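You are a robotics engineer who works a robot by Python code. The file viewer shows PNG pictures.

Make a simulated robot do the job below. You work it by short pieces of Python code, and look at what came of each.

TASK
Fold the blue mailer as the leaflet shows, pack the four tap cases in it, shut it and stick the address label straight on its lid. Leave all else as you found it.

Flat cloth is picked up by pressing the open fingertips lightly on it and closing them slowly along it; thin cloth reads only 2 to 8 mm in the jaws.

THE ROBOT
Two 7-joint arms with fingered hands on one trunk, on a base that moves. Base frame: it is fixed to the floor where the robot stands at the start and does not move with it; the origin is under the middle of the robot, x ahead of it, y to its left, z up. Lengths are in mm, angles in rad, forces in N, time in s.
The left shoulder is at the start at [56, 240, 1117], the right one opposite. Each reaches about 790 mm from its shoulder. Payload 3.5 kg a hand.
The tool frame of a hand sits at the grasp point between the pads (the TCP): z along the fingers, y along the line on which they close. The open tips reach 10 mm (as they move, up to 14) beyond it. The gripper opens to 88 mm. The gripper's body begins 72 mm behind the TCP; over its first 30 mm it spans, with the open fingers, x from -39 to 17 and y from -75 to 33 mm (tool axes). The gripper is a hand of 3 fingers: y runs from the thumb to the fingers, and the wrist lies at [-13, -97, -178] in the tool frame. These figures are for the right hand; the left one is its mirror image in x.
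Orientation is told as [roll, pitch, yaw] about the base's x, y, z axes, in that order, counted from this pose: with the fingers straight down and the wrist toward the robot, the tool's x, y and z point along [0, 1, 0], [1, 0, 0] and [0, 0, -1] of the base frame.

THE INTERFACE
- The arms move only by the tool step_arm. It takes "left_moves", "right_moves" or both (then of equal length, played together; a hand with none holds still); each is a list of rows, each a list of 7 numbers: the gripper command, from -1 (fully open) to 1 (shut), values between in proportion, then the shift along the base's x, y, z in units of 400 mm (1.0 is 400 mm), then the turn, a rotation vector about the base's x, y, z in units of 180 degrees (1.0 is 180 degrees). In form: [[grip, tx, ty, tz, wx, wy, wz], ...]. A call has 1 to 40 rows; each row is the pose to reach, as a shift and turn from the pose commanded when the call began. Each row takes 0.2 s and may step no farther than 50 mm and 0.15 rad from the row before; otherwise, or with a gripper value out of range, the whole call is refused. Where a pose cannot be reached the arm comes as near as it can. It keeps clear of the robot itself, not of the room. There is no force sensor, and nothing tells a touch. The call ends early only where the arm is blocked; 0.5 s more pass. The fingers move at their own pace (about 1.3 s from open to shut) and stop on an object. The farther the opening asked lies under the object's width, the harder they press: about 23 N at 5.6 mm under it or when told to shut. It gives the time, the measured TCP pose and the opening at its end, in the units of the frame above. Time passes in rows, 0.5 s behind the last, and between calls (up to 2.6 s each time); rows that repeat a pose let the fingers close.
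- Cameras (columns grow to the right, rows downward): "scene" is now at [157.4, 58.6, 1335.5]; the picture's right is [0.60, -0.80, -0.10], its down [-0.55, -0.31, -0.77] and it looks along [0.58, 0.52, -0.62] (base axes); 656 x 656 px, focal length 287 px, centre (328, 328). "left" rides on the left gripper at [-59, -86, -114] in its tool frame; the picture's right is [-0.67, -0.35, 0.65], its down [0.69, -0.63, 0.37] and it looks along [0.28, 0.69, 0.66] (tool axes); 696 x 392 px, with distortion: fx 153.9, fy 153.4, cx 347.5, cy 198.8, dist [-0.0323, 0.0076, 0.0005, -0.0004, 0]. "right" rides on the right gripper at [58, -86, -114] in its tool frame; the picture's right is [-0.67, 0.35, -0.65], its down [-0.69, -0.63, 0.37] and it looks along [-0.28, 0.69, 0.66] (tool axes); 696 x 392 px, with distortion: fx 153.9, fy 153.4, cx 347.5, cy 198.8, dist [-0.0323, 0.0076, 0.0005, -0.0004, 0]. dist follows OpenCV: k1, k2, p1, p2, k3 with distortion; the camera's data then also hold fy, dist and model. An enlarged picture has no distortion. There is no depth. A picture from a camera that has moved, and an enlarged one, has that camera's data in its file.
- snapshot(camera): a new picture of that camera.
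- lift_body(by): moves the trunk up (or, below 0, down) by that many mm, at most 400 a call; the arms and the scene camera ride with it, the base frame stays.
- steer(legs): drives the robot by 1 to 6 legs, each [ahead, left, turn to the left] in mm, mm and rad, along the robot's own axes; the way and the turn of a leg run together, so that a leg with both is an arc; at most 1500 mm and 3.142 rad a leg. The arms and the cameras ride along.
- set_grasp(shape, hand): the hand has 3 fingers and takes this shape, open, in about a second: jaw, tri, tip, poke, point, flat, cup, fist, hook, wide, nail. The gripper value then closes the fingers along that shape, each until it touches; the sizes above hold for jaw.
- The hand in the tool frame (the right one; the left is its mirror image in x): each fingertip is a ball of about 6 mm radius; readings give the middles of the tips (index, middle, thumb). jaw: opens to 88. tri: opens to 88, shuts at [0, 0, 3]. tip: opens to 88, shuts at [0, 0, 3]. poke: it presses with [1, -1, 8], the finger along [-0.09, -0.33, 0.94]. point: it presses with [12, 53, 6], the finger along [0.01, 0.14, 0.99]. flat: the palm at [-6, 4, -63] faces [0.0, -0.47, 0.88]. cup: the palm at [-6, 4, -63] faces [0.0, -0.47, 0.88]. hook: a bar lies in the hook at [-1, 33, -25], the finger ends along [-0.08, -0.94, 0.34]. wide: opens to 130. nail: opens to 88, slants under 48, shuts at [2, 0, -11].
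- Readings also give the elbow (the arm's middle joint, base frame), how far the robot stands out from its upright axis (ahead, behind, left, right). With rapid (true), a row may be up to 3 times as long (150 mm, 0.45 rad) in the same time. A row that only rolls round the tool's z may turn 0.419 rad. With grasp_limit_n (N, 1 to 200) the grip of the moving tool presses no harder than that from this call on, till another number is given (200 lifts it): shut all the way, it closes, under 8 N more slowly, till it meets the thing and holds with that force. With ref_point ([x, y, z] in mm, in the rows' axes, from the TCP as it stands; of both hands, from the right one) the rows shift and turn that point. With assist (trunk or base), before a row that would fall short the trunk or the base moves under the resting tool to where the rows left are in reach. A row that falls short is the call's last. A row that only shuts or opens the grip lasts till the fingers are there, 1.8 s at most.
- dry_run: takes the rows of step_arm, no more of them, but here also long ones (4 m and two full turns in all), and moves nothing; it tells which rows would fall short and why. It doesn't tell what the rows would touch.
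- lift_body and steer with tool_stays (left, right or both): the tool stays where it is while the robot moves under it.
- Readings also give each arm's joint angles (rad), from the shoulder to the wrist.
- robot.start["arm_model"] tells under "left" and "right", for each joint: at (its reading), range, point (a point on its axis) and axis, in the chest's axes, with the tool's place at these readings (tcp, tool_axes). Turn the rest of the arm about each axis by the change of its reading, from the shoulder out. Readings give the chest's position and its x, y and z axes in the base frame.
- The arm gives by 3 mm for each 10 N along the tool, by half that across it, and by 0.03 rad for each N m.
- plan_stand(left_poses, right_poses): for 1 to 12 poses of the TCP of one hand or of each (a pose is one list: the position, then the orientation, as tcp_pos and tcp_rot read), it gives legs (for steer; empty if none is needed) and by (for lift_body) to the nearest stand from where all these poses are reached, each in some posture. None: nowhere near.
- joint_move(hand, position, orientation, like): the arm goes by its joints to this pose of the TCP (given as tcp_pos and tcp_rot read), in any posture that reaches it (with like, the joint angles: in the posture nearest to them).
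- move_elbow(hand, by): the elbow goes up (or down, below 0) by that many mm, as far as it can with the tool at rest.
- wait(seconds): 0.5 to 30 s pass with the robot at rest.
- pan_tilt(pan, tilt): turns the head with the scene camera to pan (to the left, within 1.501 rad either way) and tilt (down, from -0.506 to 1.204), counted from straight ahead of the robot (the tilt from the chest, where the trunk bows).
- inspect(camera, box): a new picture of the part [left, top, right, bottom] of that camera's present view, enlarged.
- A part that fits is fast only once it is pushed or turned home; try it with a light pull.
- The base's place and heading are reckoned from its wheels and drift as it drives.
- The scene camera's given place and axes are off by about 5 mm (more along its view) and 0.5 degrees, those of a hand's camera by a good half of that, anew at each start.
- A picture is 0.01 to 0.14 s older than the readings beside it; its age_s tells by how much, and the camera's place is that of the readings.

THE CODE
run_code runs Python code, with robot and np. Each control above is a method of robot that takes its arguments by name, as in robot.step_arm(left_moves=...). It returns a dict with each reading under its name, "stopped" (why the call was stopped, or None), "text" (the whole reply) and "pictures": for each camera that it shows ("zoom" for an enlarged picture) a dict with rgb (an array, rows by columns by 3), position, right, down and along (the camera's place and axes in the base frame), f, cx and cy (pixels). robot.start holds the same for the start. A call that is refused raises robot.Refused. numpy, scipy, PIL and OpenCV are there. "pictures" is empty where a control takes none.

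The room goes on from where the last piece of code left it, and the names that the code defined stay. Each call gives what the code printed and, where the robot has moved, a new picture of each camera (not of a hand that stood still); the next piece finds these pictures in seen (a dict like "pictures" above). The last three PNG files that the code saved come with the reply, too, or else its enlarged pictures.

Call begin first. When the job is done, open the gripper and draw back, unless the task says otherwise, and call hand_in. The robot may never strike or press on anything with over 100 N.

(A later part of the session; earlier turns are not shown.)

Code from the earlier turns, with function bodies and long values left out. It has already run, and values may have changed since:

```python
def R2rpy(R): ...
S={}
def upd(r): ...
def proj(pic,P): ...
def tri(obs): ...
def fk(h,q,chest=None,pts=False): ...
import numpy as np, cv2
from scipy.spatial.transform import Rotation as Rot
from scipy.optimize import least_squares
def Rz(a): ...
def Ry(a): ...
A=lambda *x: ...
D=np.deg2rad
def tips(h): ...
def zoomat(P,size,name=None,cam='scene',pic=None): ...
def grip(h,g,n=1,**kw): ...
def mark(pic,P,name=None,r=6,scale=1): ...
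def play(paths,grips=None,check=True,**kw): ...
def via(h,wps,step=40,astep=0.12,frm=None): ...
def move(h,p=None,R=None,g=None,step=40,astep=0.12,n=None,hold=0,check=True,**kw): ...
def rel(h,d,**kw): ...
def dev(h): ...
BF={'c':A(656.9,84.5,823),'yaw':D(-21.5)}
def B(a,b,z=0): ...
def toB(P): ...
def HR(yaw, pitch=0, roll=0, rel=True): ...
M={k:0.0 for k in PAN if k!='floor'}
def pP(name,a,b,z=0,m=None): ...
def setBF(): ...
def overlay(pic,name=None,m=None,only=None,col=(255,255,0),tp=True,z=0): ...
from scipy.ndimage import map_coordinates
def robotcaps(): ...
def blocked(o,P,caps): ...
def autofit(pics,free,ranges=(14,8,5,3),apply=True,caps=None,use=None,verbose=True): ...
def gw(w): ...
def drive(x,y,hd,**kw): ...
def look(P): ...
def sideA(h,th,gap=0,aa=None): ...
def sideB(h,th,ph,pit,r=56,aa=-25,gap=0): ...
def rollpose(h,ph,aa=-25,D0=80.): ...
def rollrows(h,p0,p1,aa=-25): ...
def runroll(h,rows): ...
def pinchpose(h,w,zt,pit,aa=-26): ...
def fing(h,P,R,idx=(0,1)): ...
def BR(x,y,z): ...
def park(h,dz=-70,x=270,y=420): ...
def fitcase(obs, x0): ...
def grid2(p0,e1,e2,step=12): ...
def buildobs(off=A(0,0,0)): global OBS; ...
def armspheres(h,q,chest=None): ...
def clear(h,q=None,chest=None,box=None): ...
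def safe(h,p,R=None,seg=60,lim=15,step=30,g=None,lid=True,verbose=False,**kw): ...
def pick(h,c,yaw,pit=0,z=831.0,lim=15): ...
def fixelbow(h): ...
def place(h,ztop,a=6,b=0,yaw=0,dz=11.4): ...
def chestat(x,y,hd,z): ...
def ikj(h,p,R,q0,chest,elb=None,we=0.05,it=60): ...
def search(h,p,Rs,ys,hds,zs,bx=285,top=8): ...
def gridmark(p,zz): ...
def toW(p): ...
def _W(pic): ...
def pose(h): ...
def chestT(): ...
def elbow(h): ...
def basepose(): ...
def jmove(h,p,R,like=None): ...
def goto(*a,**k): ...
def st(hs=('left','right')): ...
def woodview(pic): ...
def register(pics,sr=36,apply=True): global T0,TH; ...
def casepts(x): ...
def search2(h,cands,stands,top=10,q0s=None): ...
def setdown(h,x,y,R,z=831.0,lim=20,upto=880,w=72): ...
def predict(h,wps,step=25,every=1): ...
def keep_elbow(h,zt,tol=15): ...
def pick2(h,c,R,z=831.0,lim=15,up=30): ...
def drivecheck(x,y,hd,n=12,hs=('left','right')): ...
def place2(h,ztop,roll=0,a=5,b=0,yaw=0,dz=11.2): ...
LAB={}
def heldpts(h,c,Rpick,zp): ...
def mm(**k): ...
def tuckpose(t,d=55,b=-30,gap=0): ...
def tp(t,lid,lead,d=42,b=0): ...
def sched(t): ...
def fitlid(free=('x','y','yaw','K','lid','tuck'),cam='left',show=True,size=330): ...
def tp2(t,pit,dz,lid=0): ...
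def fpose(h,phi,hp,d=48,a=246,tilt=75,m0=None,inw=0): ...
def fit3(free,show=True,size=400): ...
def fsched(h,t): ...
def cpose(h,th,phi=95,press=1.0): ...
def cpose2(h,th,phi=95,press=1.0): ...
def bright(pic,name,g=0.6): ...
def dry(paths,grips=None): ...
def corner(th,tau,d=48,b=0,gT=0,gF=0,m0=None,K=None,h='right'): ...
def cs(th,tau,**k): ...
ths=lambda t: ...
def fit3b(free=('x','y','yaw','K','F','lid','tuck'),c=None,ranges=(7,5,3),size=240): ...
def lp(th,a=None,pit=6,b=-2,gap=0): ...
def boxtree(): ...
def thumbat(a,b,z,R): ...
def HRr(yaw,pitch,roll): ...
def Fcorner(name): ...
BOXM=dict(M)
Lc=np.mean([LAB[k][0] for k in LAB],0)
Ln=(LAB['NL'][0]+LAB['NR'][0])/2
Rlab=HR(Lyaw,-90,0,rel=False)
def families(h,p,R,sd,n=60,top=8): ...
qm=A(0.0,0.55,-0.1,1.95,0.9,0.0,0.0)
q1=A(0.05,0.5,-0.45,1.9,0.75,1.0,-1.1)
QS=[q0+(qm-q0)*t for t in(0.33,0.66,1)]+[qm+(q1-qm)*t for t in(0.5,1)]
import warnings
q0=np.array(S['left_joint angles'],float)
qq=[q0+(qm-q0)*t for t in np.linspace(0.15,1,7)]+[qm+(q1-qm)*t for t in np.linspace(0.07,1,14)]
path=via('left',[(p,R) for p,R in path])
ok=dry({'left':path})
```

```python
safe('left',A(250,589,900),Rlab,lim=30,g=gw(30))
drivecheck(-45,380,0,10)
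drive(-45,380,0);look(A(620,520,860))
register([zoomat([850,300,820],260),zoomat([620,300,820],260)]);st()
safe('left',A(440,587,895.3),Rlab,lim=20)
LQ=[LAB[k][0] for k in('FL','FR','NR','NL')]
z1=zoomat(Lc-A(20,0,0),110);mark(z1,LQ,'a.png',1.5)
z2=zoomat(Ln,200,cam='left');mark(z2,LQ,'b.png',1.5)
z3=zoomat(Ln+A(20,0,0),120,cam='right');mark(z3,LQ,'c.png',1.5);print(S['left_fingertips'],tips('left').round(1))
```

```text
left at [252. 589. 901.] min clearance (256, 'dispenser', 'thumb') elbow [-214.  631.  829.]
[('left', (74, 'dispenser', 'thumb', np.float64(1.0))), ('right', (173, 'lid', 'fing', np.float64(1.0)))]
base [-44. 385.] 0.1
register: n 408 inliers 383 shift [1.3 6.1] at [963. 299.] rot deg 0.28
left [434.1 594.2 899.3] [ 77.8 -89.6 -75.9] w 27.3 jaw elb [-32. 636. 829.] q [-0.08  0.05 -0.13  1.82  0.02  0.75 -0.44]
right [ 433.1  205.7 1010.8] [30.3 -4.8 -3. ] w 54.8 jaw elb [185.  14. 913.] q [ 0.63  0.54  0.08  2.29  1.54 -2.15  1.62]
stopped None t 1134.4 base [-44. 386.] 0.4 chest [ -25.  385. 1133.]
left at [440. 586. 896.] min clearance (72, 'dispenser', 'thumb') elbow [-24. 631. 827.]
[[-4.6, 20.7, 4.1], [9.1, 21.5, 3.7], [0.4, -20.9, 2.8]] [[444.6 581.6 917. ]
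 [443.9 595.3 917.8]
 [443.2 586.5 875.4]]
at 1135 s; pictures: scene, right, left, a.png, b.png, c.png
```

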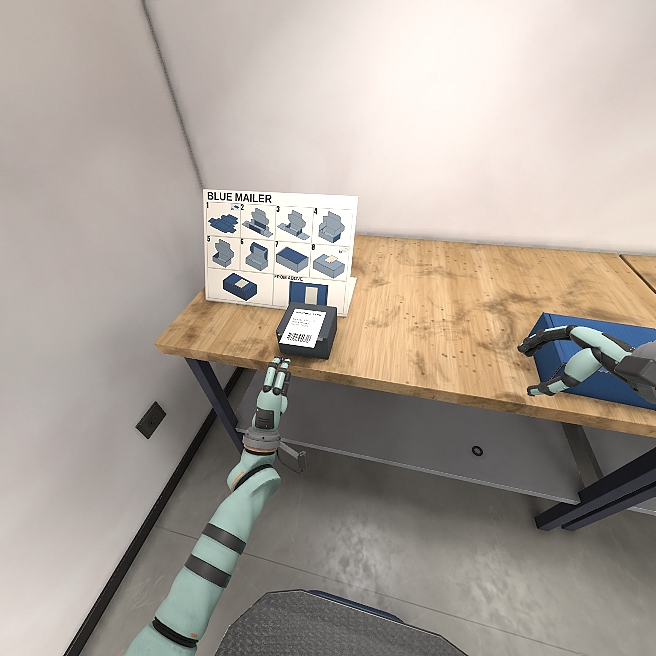

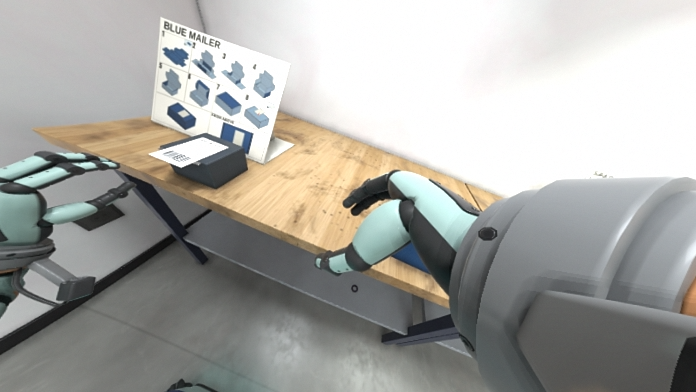

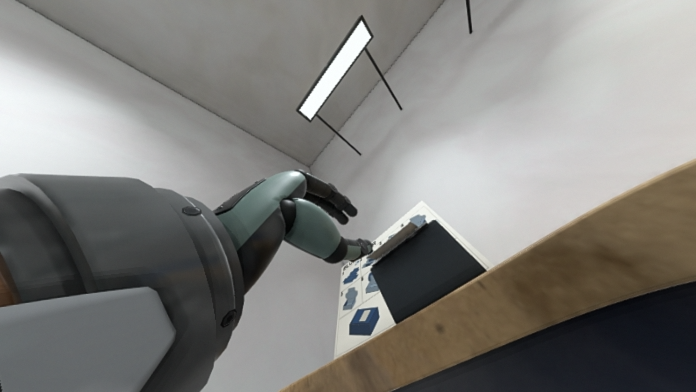

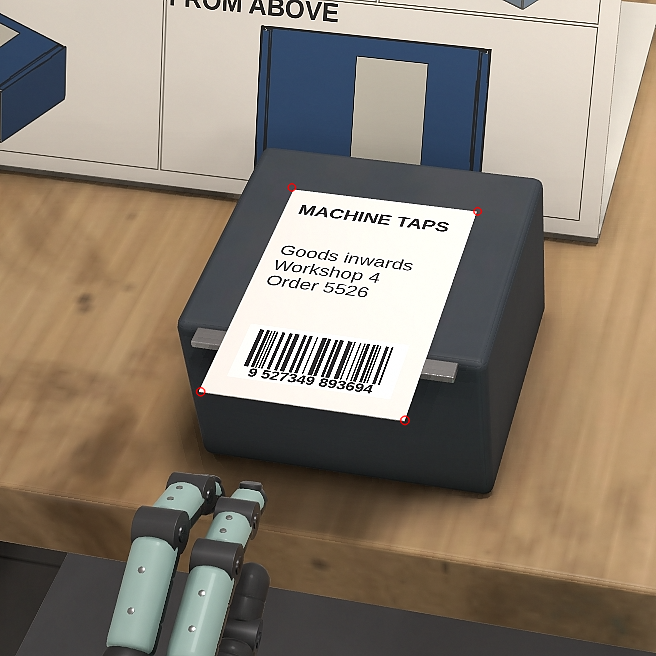

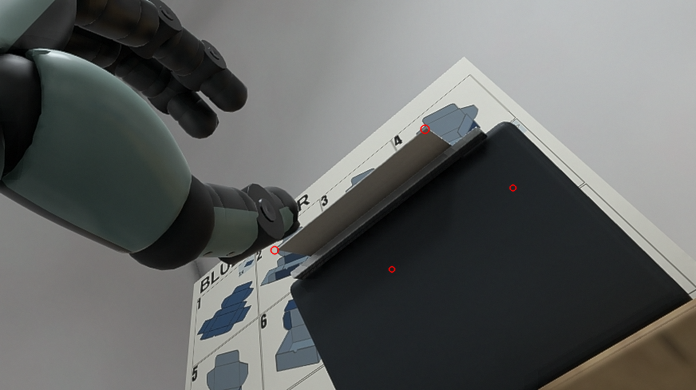

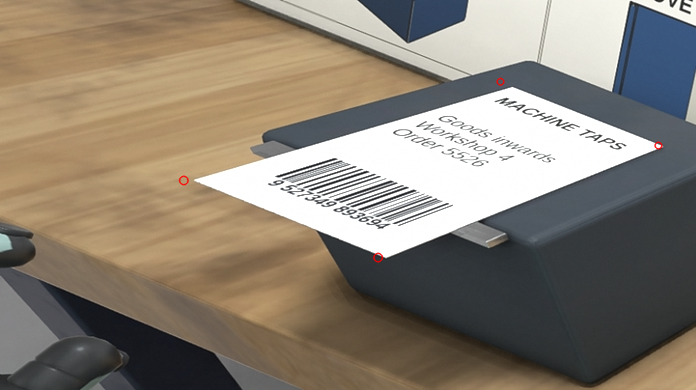

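```python
print('bar',tri([(z1,455,377),(z3,489,242)]),tri([(z1,455,382),(z3,491,247)]))
print('NR',tri([(z1,406,420),(z2,425,129),(z3,385,258)]),'NL',tri([(z1,199,390),(z2,277,249),(z3,193,181)]))
d0=dev('left')[0];PG=A(514.5,587.8,895.4)
move('left',PG-A(25,0,0),Rlab,step=15);d0=dev('left')[0]
move('left',PG-d0,Rlab,step=6);print(dev('left'),tips('left').round(1))
z1=zoomat(Lc-A(30,0,0),110,'a.png');z2=zoomat(Ln+A(10,0,0),200,'b.png',cam='left');z3=zoomat(Ln+A(20,0,0),120,'c.png',cam='right')
```

```text
bar (array([534.54953306, 539.73619063, 892.42025858]), [0.4, 0.4]) (array([534.40759153, 539.80164451, 890.12435125]), [0.6, 0.6])
NR (array([508.24848312, 550.4649936 , 894.86419803]), [0.3, 0.7, 0.8]) NL (array([506.73326951, 626.65766632, 895.04196345]), [1.1, 0.7, 0.9])
(array([-0.5,  0.4,  1.1]), array([-0.1, -0. , -0. ])) [[518.6 584.1 915.8]
 [517.9 597.8 916.6]
 [517.2 589.  874.2]]
at 1137 s; pictures: scene, left, a.png, b.png, c.png
```

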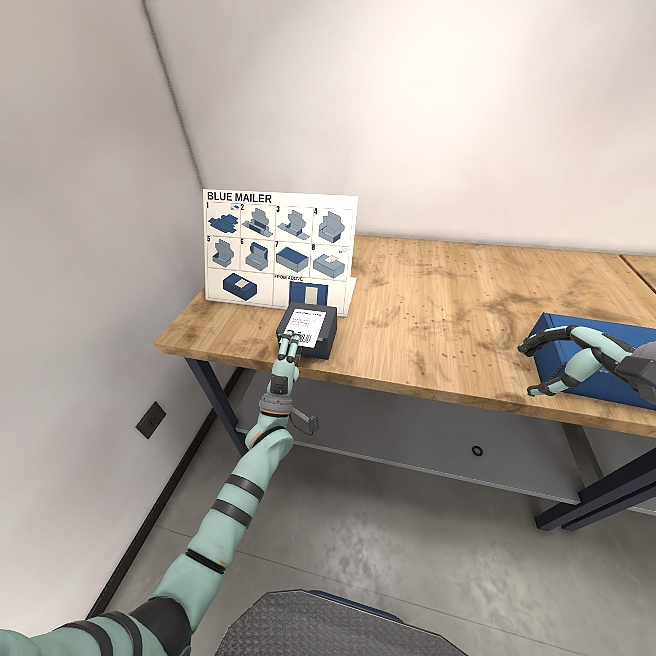

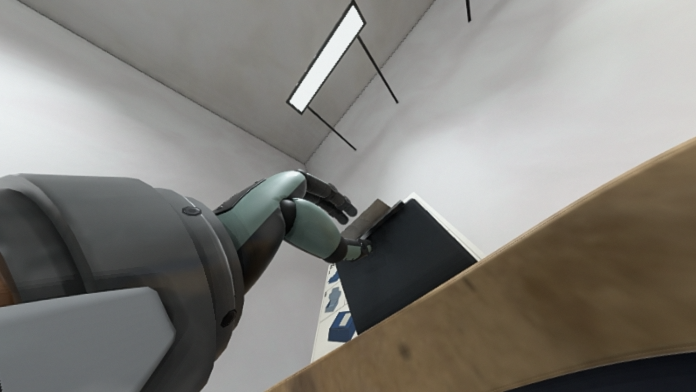

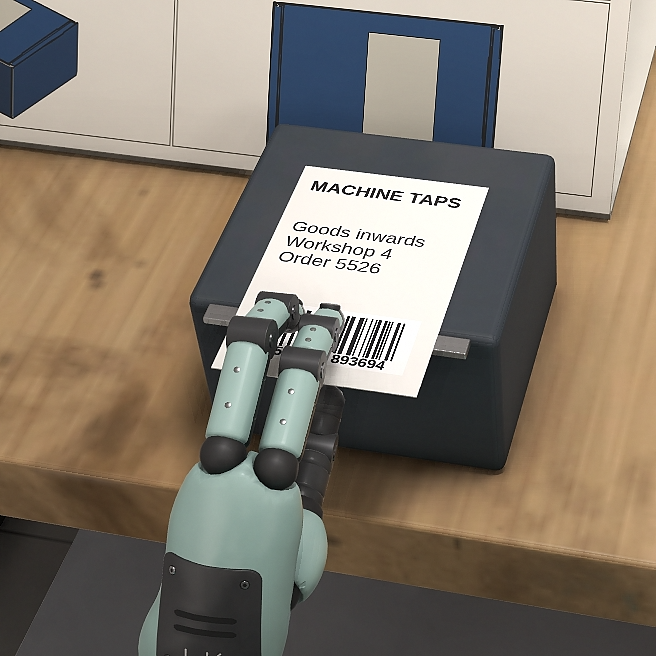

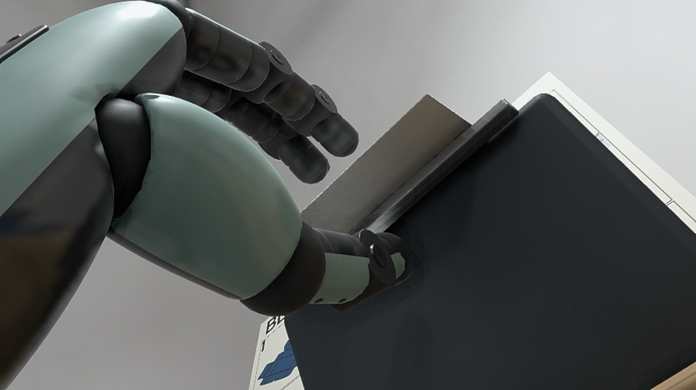

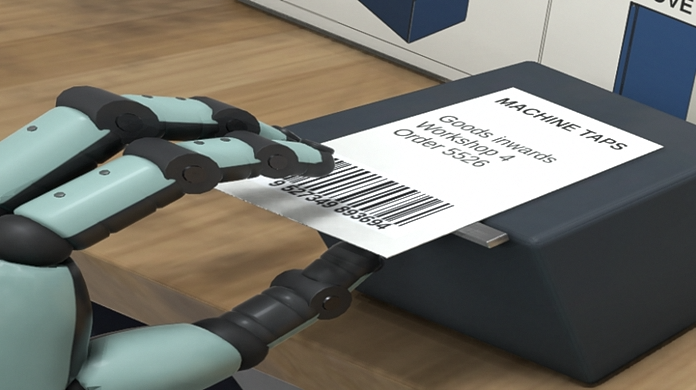

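```python
rel('left',[3.5,0,0],check=False)
grip('left',gw(12),2,grasp_limit_n=15);grip('left',1,5,grasp_limit_n=15);print(S['left_width'],dev('left'),tips('left').round(1))
PICK=pose('left')
z1=zoomat(Lc-A(30,0,0),110,'a.png');z2=zoomat(Ln+A(10,0,0),200,'b.png',cam='left');z3=zoomat(Ln+A(20,0,0),120,'c.png',cam='right')
```

```text
0.1 (array([-0.8, -0.3,  1.1]), array([-0.2, -0.1,  0.1])) [[520.8 583.8 898.7]
 [520.4 595.1 899. ]
 [520.3 587.9 891.5]]
at 1141 s; pictures: scene, left, a.png, b.png, c.png
```

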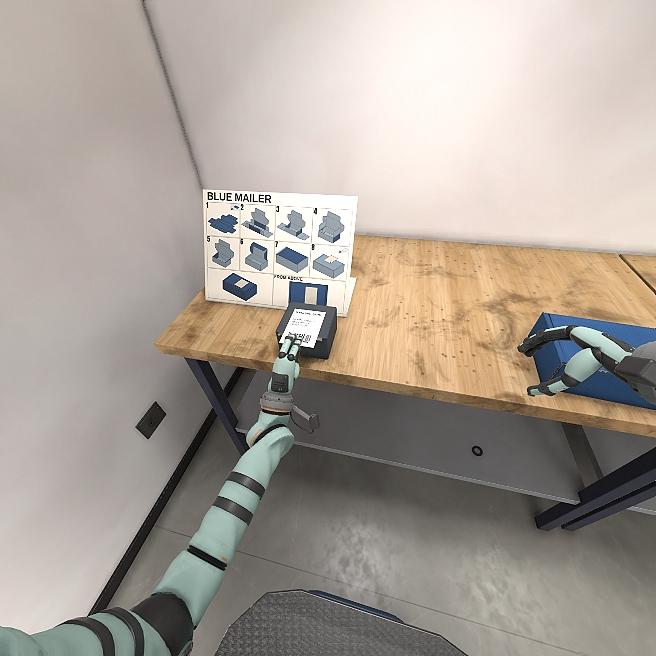

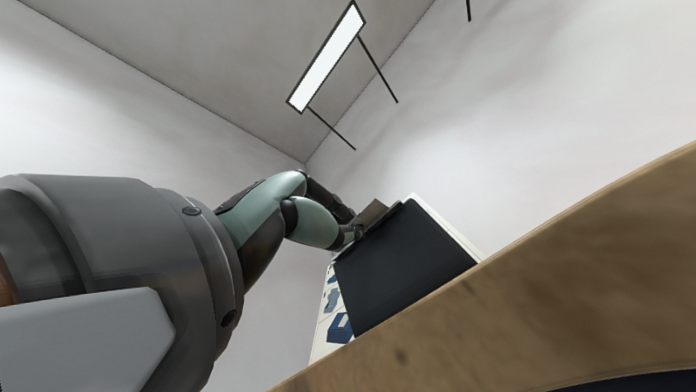

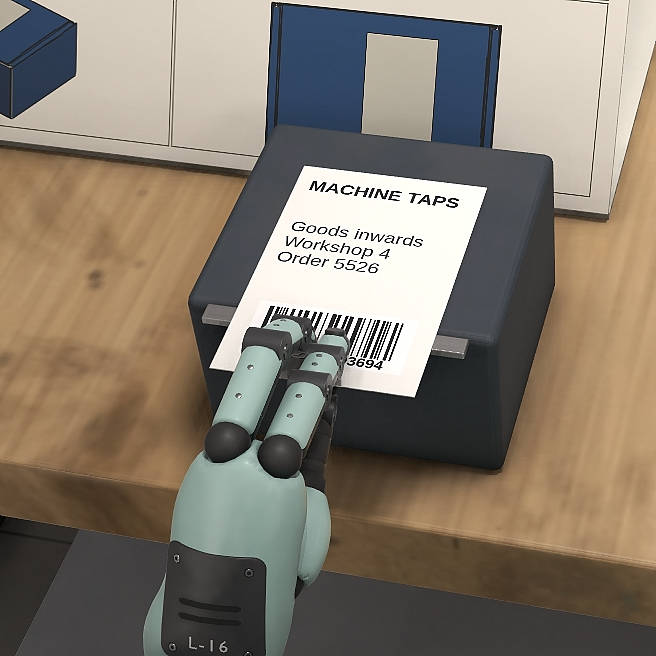

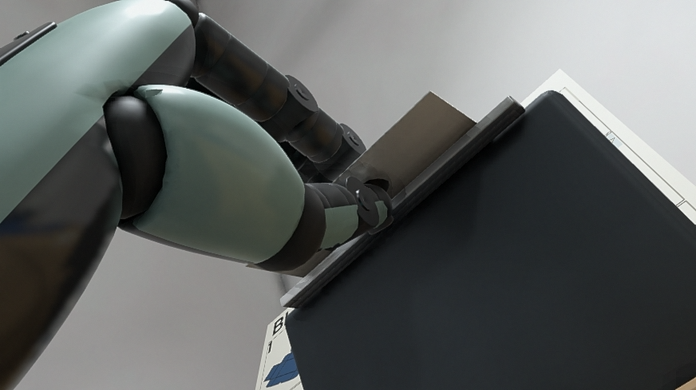

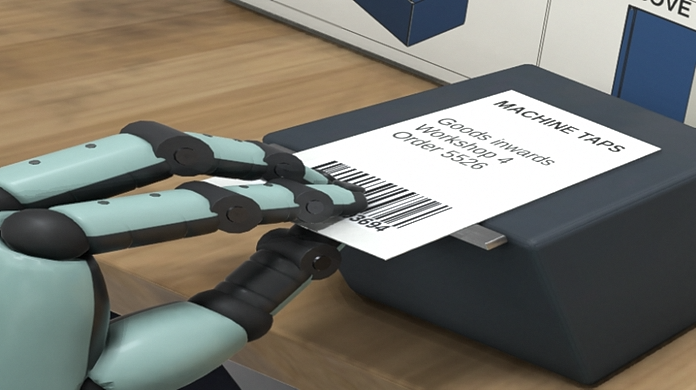

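```python
rel('left',[-2,0,8],step=2,check=False);print(S['left_width'],dev('left'))
z1=zoomat(Lc-A(10,0,0),110,'a.png');z2=zoomat(Ln+A(10,0,0),200,'b.png',cam='left');z3=zoomat(Ln+A(20,0,0),120,'c.png',cam='right')
```

```text
0.1 (array([1.3, 0.8, 1. ]), array([-0.1,  0.1,  0.1]))
at 1142 s; pictures: scene, left, a.png, b.png, c.png
```

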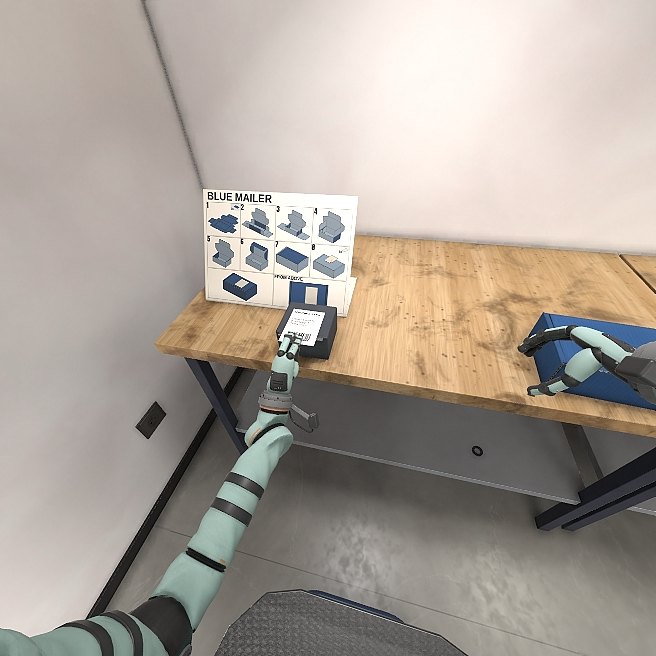

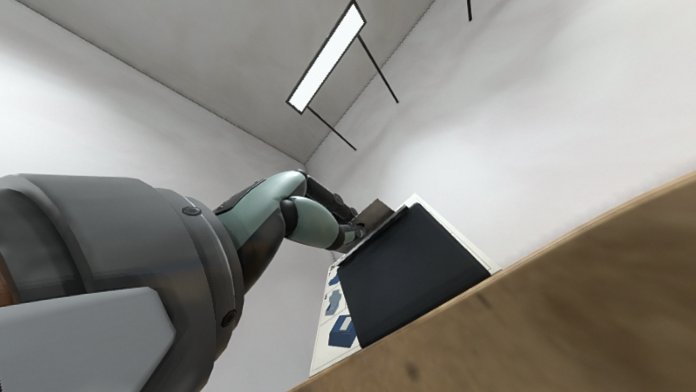

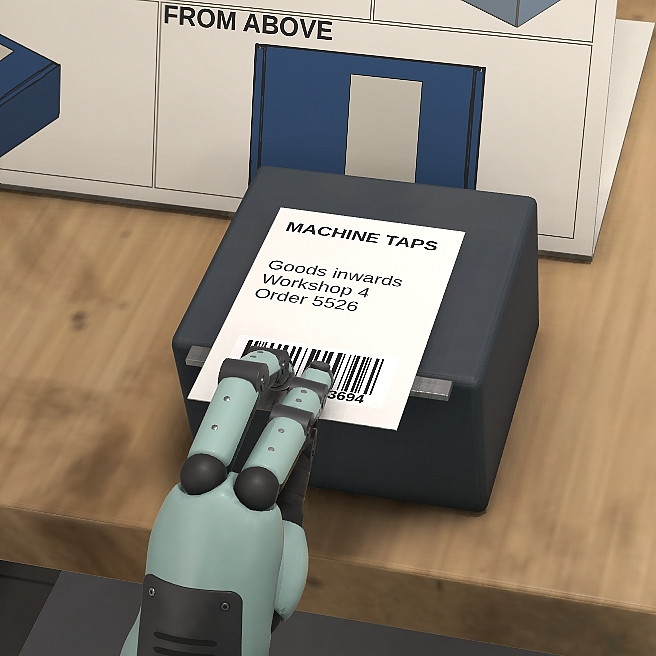

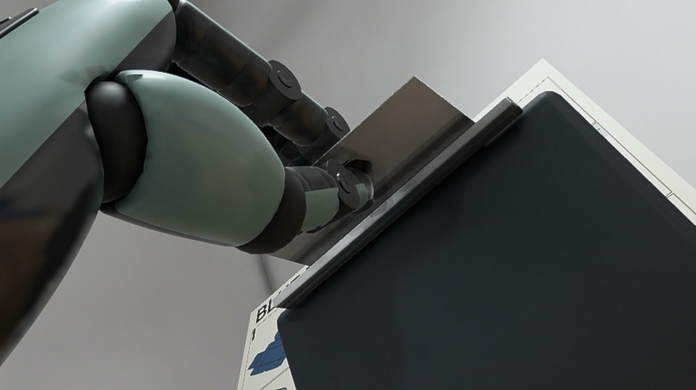

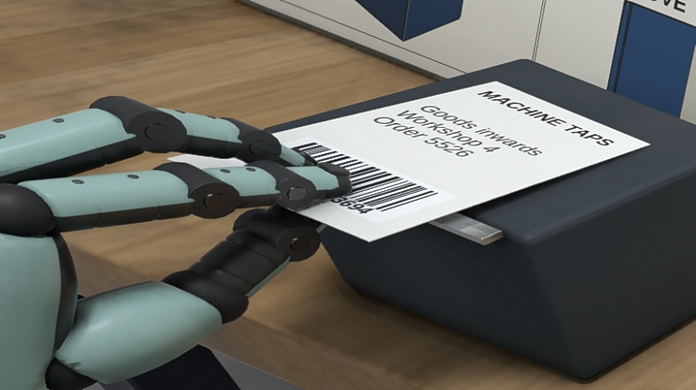

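```python
rel('left',[-4,0,15],step=3,check=False);rel('left',[-6,0,20],step=5,check=False);print(S['left_width'],dev('left'))
C=pose('left')[0]+A(45,0,-5)
z1=zoomat(C,110,'a.png');z2=zoomat(C,220,'b.png',cam='left');z3=zoomat(C,130,'c.png',cam='right')
```

```text
0.1 (array([-0.3,  0. ,  0.5]), array([-0.1,  0.1,  0.1]))
at 1145 s; pictures: scene, left, a.png, b.png, c.png
```

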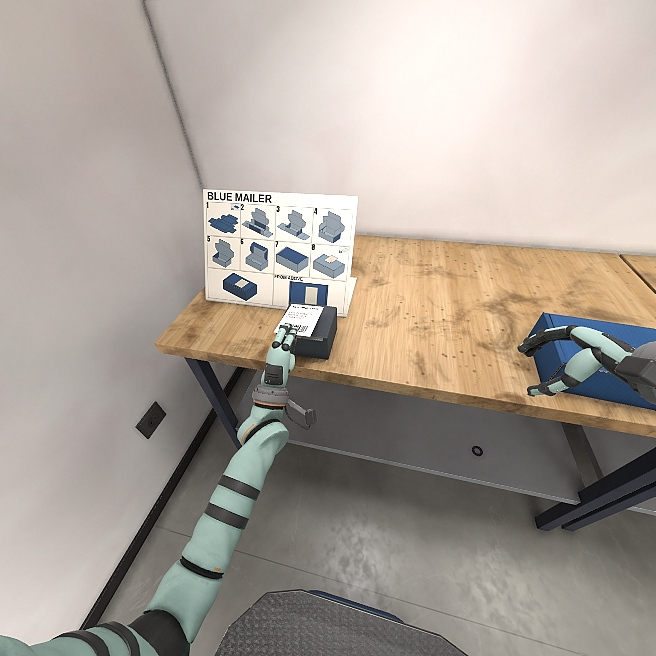

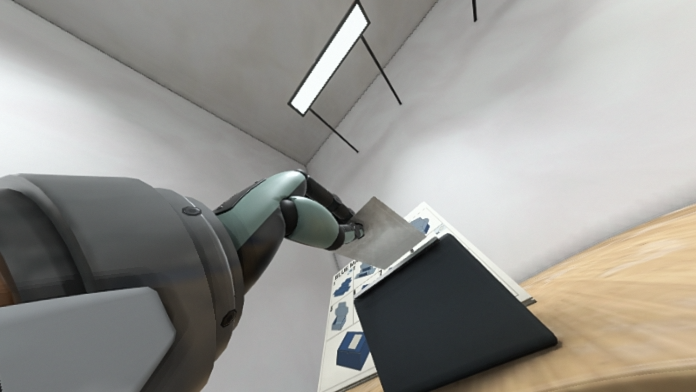

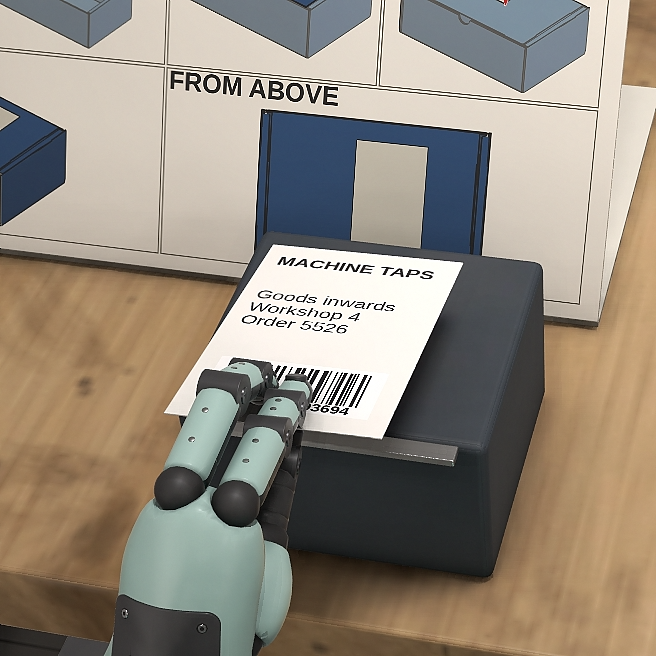

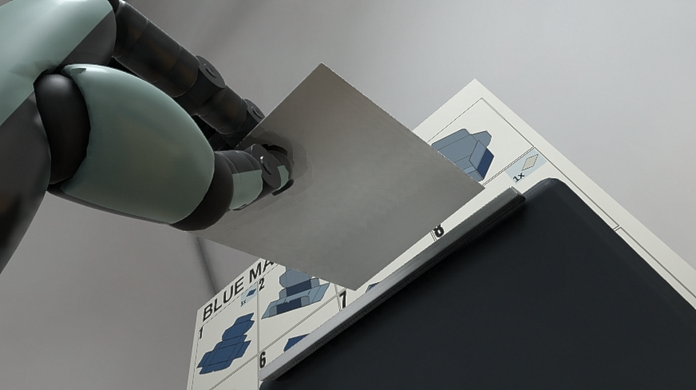

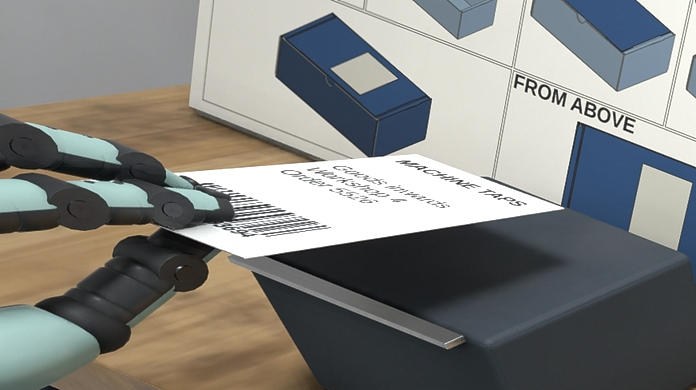

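```python
LL,LW=114.0,76.0
LCOR=dict(FL=A(LL/2,LW/2,0),FR=A(LL/2,-LW/2,0),NR=A(-LL/2,-LW/2,0),NL=A(-LL/2,LW/2,0))
def fitlabel(obs,c0,R0l=np.eye(3),show=True):
    def f(x):
        R=Rot.from_rotvec(x[3:]).as_matrix()@R0l;r=[]
        for pic,k,u,v in obs:
            P=x[:3]+R@LCOR[k];r+=list((proj(pic,P)[0]-(u,v))*((P-pic['position'])@pic['along'])/pic['f'])
        return np.array(r)
    s=least_squares(f,list(c0)+[0,0,0]);R=Rot.from_rotvec(s.x[3:]).as_matrix()@R0l
    if show: print('label',s.x[:3].round(1),'roll,pitch,yaw',Rot.from_matrix(R).as_euler('xyz',degrees=True).round(1),'res',np.linalg.norm(s.fun.reshape(-1,2),axis=1).round(1))
    return s.x[:3],R
obs=[(z1,'FL',273,244),(z1,'FR',463,262),(z1,'NR',382,439),(z1,'NL',164,413),(z2,'NR',321,64),(z2,'FR',485,187),(z2,'FL',359,289),(z3,'FL',419,154),(z3,'FR',564,209),(z3,'NR',245,258)]
cL,RLb=fitlabel(obs,C)
p,R=pose('left');LinH=(R.T@(cL-p),R.T@RLb);print(LinH[0].round(1))
def labpts(h='left'):
    p,R=pose(h);return [p+R@(LinH[0]+LinH[1]@LCOR[k]) for k in('FL','FR','NR','NL')]
rel('left',[-30,0,35],step=10,check=False);upd(robot.wait(seconds=3))
z2=zoomat(pose('left')[0]+A(45,0,-5),220,cam='left');mark(z2,labpts(),'b.png',1.5)
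z3=zoomat(pose('left')[0]+A(45,0,-5),130,cam='right');mark(z3,labpts(),'c.png',1.5)
```

```text
label [552.  591.3 930. ] roll,pitch,yaw [-1.7  8.3  0.8] res [1.  0.5 0.7 0.8 0.7 0.2 1.1 1.1 0.3 0.8]
[ 2.  -7.5 46. ]
at 1150 s; pictures: scene, left, b.png, c.png
```

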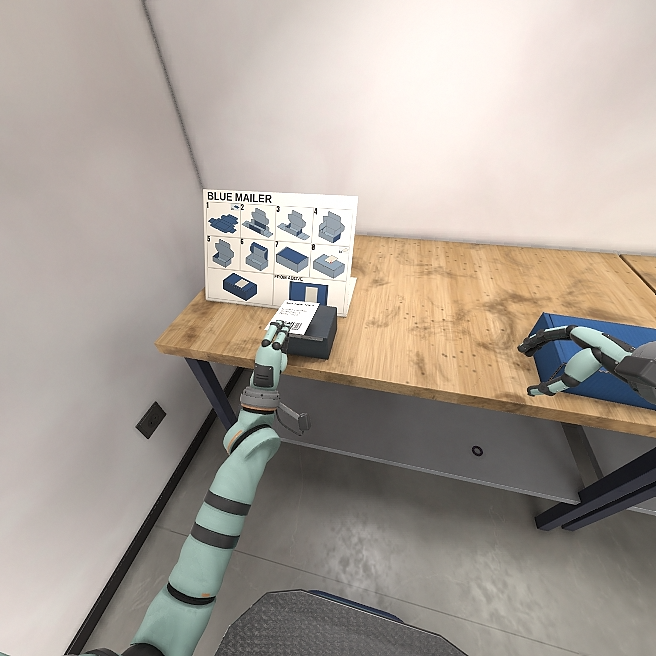

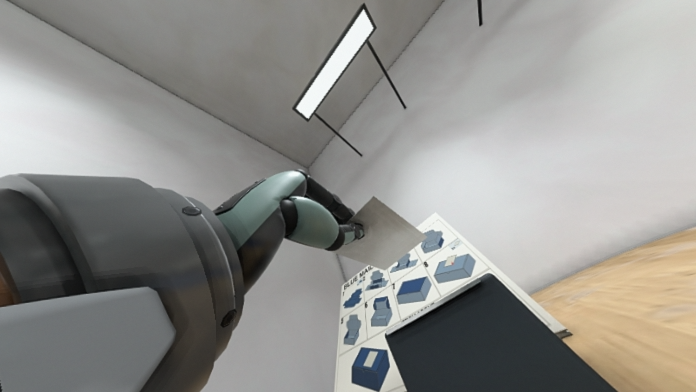

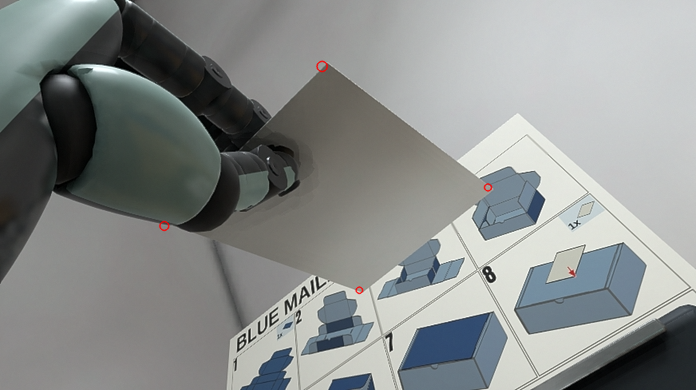

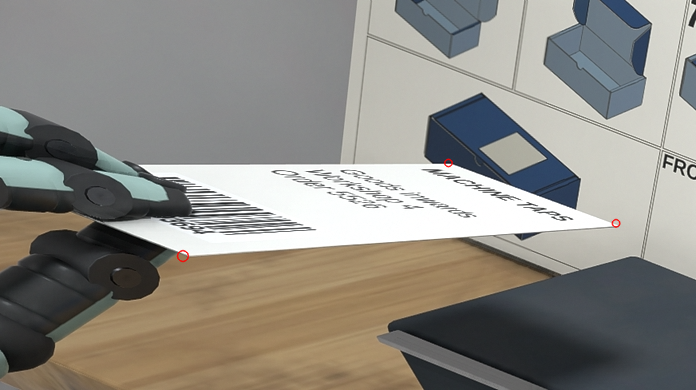

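```python
drivecheck(95,-60,0,20)
drive(20,150,0);drive(95,-60,0);look(A(640,0,880))
register([zoomat([850,300,820],300),zoomat([950,100,820],300)]);st()
M.update(BOXM);M.update(K=90,lid=92,F=89.5);setBF()
ps=zoomat(B(0,0,60),200);autofit([ps],['x','y','yaw'],(8,5,3),use=['F','sL','sR','floor','K']);overlay(ps,'a.png',only=['lid','F','sL','sR','K'])
z2=zoomat(np.mean(labpts(),0),220,cam='left');mark(z2,labpts(),'b.png',1.5)
```

```text
[('left', (29, 'dispenser', 'thumb', np.float64(0.16))), ('right', (113, 'lid', 'fing', np.float64(0.53)))]
base [ 24. 148.] -0.0
base [ 98. -61.] -0.3
register: n 544 inliers 534 shift [-3.5  3.5] at [985. 254.] rot deg 0.2
left [610.2 140.5 972.6] [-54.9 -89.8  55.8] w 0.1 jaw elb [151. 177. 825.] q [ 0.07  0.   -0.07  1.94  0.12  0.44 -0.39]
right [ 566.2 -242.  1009.4] [30.3 -4.8 -3.2] w 54.8 jaw elb [ 319. -438.  914.] q [ 0.63  0.54  0.08  2.29  1.54 -2.15  1.62]
stopped None t 1155.1 base [ 95. -60.] -0.1 chest [ 110.  -62. 1134.]
{'x': 630.9, 'y': -49.9, 'yaw': -2.9} n 56 med 0.14 inl {'F': 28, 'K': 2, 'sL': 12, 'sR': 12}
at 1155 s; pictures: scene, right, left, a.png, b.png
```

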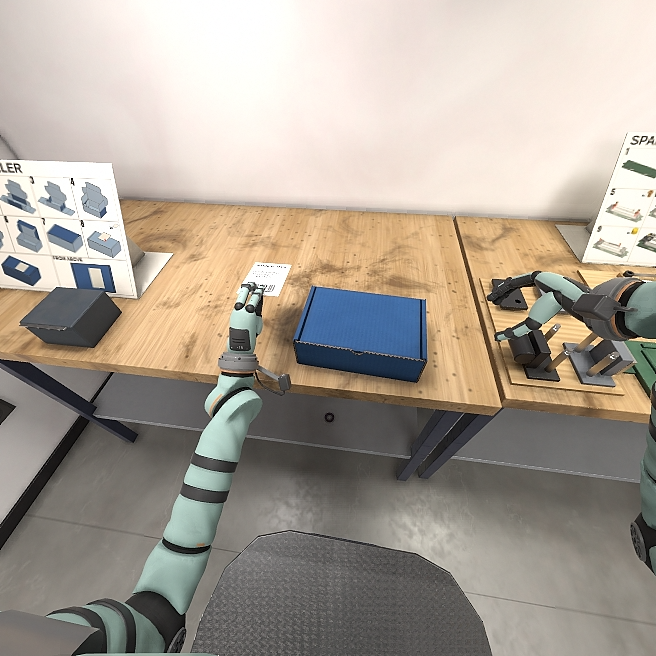

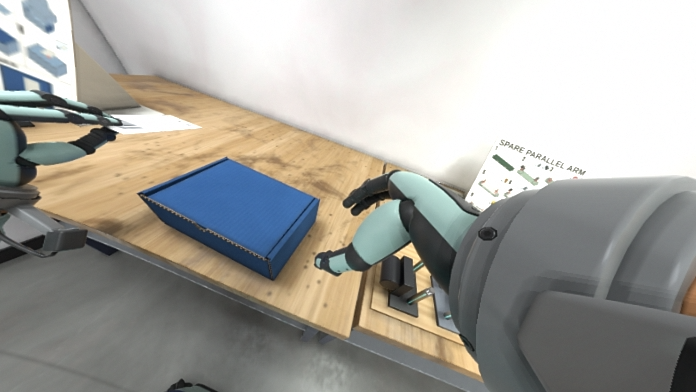

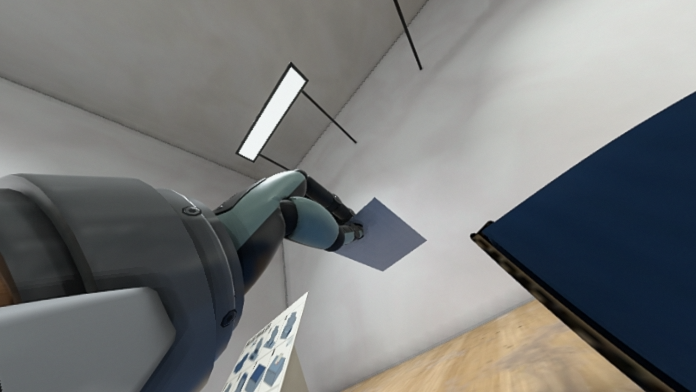

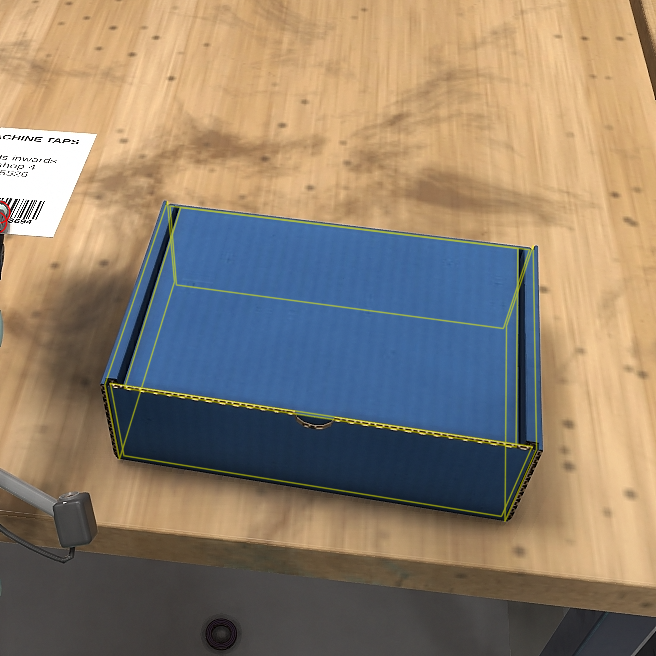

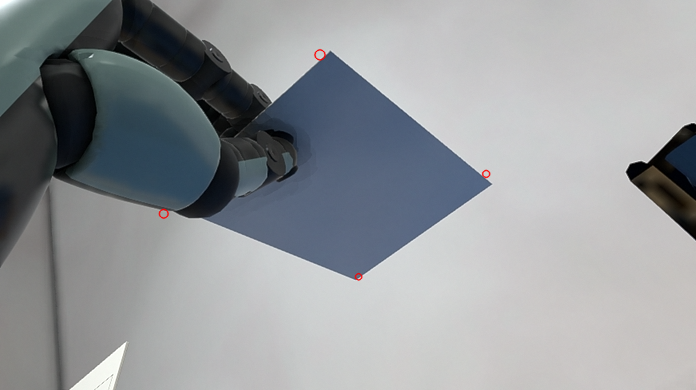

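```python
def autolabel(pics,c0,R0l,ranges=(8,4,2.5),flat=None,show=True,caps=None):
    caps=robotcaps() if caps is None else caps;ks=['FL','FR','NR','NL'];X=[];E=[];N=[]
    for i in range(4):
        a,b=LCOR[ks[i]],LCOR[ks[(i+1)%4]];e=(b-a)/np.linalg.norm(b-a);n=np.cross(A(0,0,1),e);n*=np.sign(n@a)
        for t in np.linspace(0.06,0.94,14): X.append(a+(b-a)*t);E.append(e);N.append(n)
    X,E,N=map(np.array,(X,E,N));x=np.zeros(6)
    def T(x): return c0+x[:3],Rot.from_rotvec(x[3:]/60).as_matrix()@R0l
    Bs=[cv2.GaussianBlur(p['rgb'].min(2).astype(float),(0,0),0.7) for p in pics]
    for rg in ranges:
        c,R=T(x);P=X@R.T+c;data=[]
        for pic,b in zip(pics,Bs):
            o=pic['position'];vis=~blocked(o,P,caps);uv=proj(pic,P);tg=proj(pic,P+E@R.T)-uv;nn=proj(pic,P+N@R.T)-uv
            tg/=np.linalg.norm(tg,axis=1)[:,None];n2=np.c_[tg[:,1],-tg[:,0]];n2*=np.sign((n2*nn).sum(1))[:,None]
            H,Wd=b.shape;vis&=(uv[:,0]>5)&(uv[:,0]<Wd-5)&(uv[:,1]>5)&(uv[:,1]<H-5);mmpp=((P-o)@pic['along'])/pic['f'];idx=[];tgt=[]
            for i in np.where(vis)[0]:
                Rp=max(3,rg/mmpp[i]);s_=np.arange(-Rp-2,Rp+2.01,0.5);Q=uv[i]+s_[:,None]*n2[i]
                pr=np.mean([map_coordinates(b,[Q[:,1]-0.5+dd*tg[i,1],Q[:,0]-0.5+dd*tg[i,0]],order=1,mode='nearest') for dd in(-2,0,2)],0)
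                g=pr[:-6]-pr[6:];suf=np.maximum.accumulate(pr[::-1])[::-1][6:];sc=np.where((pr[:-6]>150)&(suf<pr[:-6]-30),g,0);j=sc.argmax()
                if sc[j]<40: continue
                jj=slice(max(0,j-3),j+4);wg=np.maximum(g[jj],0)**3;idx.append(i);tgt.append(uv[i]+n2[i]*(s_[3:-3][jj]@wg/wg.sum()))
            if idx: idx=np.array(idx);data.append((pic,idx,np.array(tgt),n2[idx],mmpp[idx]))
        def f(x):
            c,R=T(x);pw=np.full(6,0.02)
            if flat: pw[2:5]=flat
            return np.concatenate([((proj(pic,X[idx]@R.T+c)-tgt)*n2).sum(1)*sc for pic,idx,tgt,n2,sc in data]+[pw*x])
        s=least_squares(f,x,loss='cauchy',f_scale=max(0.7,rg/5));x=s.x
    c,R=T(x);Rb_=Rz(BF['yaw'])
    if show: print('label in box',toB(c).round(1),'rpy',Rot.from_matrix(Rb_.T@R).as_euler('xyz',degrees=True).round(1),'n',[len(d[1]) for d in data],'med',np.median(abs(s.fun[:-6])).round(2),'far edge',toB(c+R@LCOR['FL']).round(1),toB(c+R@LCOR['FR']).round(1))
    return c,R
def lidz(a): return toB(pP('lid',154.3+(76.5-a),0,-2.8))[2]
def labpose(h_,alpha=22,a=57,b=-20.5):
    Rl=Rz(BF['yaw'])@Ry(D(alpha));c=B(a,b,lidz(a)+h_)-Rl@A(LL/2,0,0)
    R=Rl@LinH[1].T;return c-R@LinH[0],R
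def measure(show=True):
    global LinH
    p,R=pose('left');c0=p+R@LinH[0];R0l=R@LinH[1]
    zs=zoomat(c0,120);zr=zoomat(c0,330,cam='right');c,Rl=autolabel([zs,zr],c0,R0l)
    LinH=(R.T@(c-p),R.T@Rl)
    if show: mark(zs,labpts(),'a.png',1.5);mark(zr,labpts(),'b.png',1.5)
    return c,Rl
ph,Rh=labpose(22);print('lid z',lidz(57),toB(ph).round())
Rpr=HR(90,0,-8)
WL=[(A(575,120,990),Rh),(ph+A(0,0,15),Rh),(ph,Rh)];WR=[(B(20,-150,165),HR(45,0,0)),(B(55,-105,150),Rpr)]
predict('left',WL);predict('right',WR+[(B(50,-20,88),Rpr)])
paths={'left':via('left',WL,step=20),'right':via('right',WR,step=25)}
if dry(paths,{'right':[gw(46)]}):
    play(paths,grips={'right':[gw(46)]});st();measure()
```

```text
lid z 77.11860697212796 [-39. -23. 139.]
[575. 120. 990.] worst (49, 'lid', 'thumb') end (50, 'lid', 'thumb') err 0.0 [-0.05 -0.06 -0.1   2.26  0.23 -0.1  -0.29] [115. 156. 830.] margin 0.26
[591. -71. 977.] worst (17, 'lid', 'thumb') end (17, 'lid', 'thumb') err 0.0 [ 0.02 -0.4  -0.47  1.89  0.7   0.27 -1.4 ] [134.  48. 856.] margin 0.0
[591. -71. 962.] worst (2, 'lid', 'thumb') end (2, 'lid', 'thumb') err 0.0 [ 0.03 -0.35 -0.48  1.85  0.68  0.33 -1.37] [136.  60. 850.] margin 0.05
[ 643. -201.  988.] worst (76, 'neighbour', 'upper') end (76, 'neighbour', 'upper') err 0.0 [ 0.97  0.45 -0.12  1.76  1.6  -2.2   0.71] [ 403. -383.  968.] margin 0.66
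[ 681. -157.  973.] worst (68, 'neighbour', 'upper') end (71, 'lid', 'fing') err 0.0 [ 1.14  0.3  -0.07  1.31  1.78 -2.22 -0.17] [ 433. -330.  998.] margin 0.64
[680. -72. 911.] worst (10, 'lid', 'fing') end (10, 'lid', 'fing') err 0.0 [ 1.11  0.12 -0.14  1.2   1.47 -1.96 -0.34] [ 421. -276.  976.] margin 0.52
15 ok
left [589.2 -67.4 961.5] [  7.3 -76.3 -10. ] w 0.1 jaw elb [259. 202. 848.] q [ 0.46  0.19 -0.89  1.89  1.33  1.15 -2.04]
right [ 680.3 -156.5  972.9] [-8.3 -0.2 87.3] w 45.5 jaw elb [ 430. -334.  998.] q [ 1.13  0.32 -0.09  1.34  1.8  -2.21 -0.16]
stopped None t 1159.3 base [ 95. -60.] -0.1 chest [ 110.  -62. 1134.]
label in box [  2.5 -19.5 119. ] rpy [ 6.  24.6  0.7] n [46, 42] med 0.27 far edge [55.5 18.9 98.9] [ 53.1 -56.7  91.6]
at 1159 s; pictures: scene, right, left, a.png, b.png
```

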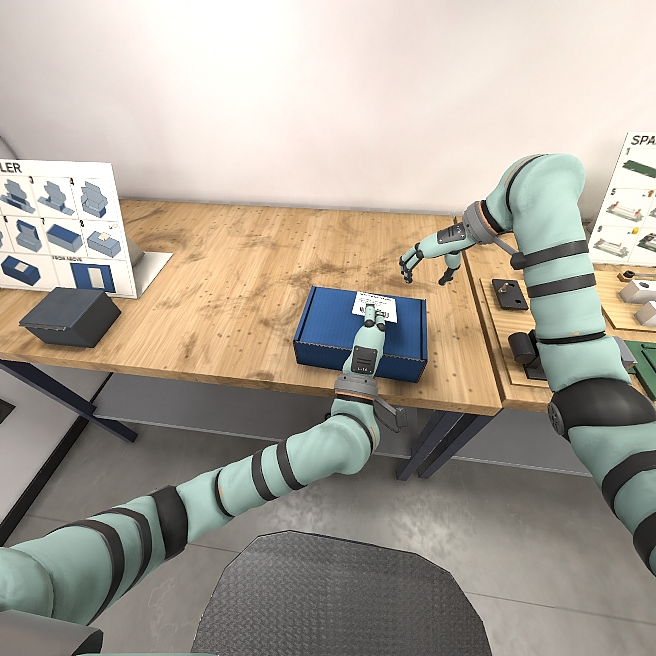

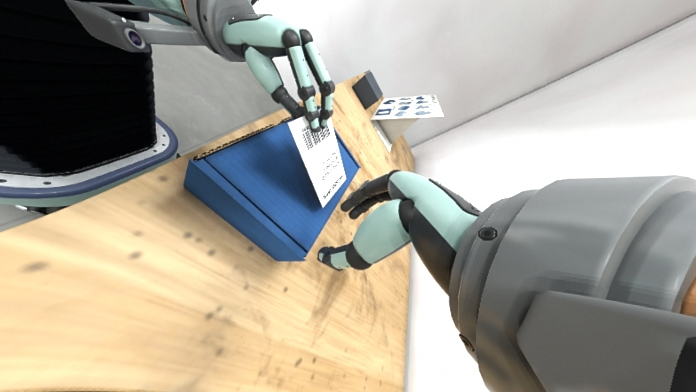

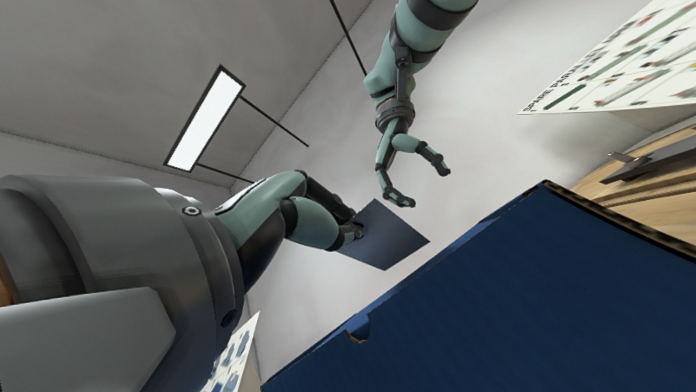

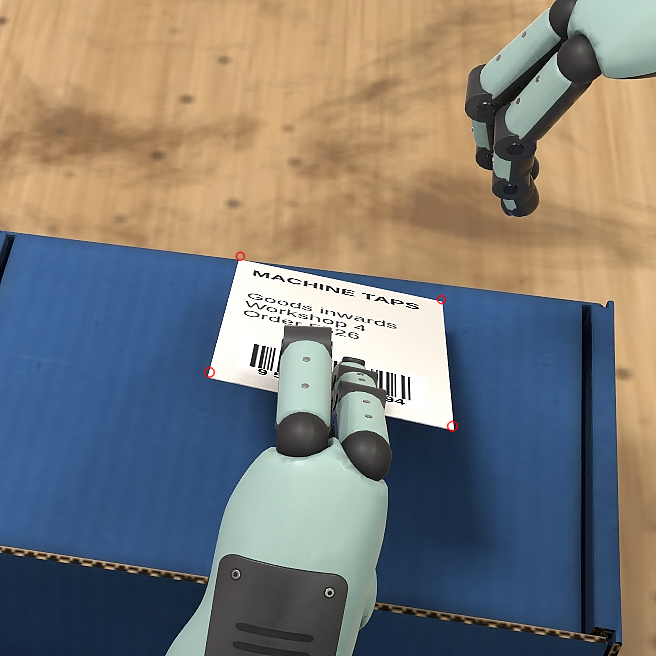

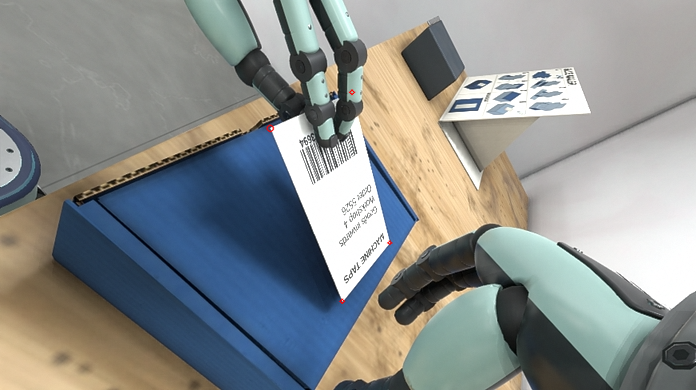

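```python
measure(False)
ph,Rh=labpose(7,alpha=22.5);d0=dev('left')[0]
move('left',ph-d0,Rh,step=6,astep=0.04);print(dev('left'))
measure();print(np.rad2deg(Rot.from_matrix(Rh@HR(0,-90,0).T).as_rotvec()).round(1))
bright(zoomat(B(-70,-20,95),130,cam='right'),'c.png',0.8)
```

```text
label in box [  2.5 -19.5 118.9] rpy [ 6.  24.6  0.7] n [46, 42] med 0.28 far edge [55.5 18.9 98.8] [ 53.1 -56.7  91.6]
(array([-2.1,  1.7, -0.6]), array([-0.1, -0.1,  0. ]))
label in box [  2.5 -20.6 106.6] rpy [-0.  22.3  0. ] n [46, 41] med 0.21 far edge [55.3 17.4 85. ] [ 55.3 -58.6  85. ]
[-3.4 11.6  1.2]
at 1160 s; pictures: scene, left, a.png, b.png, c.png
```

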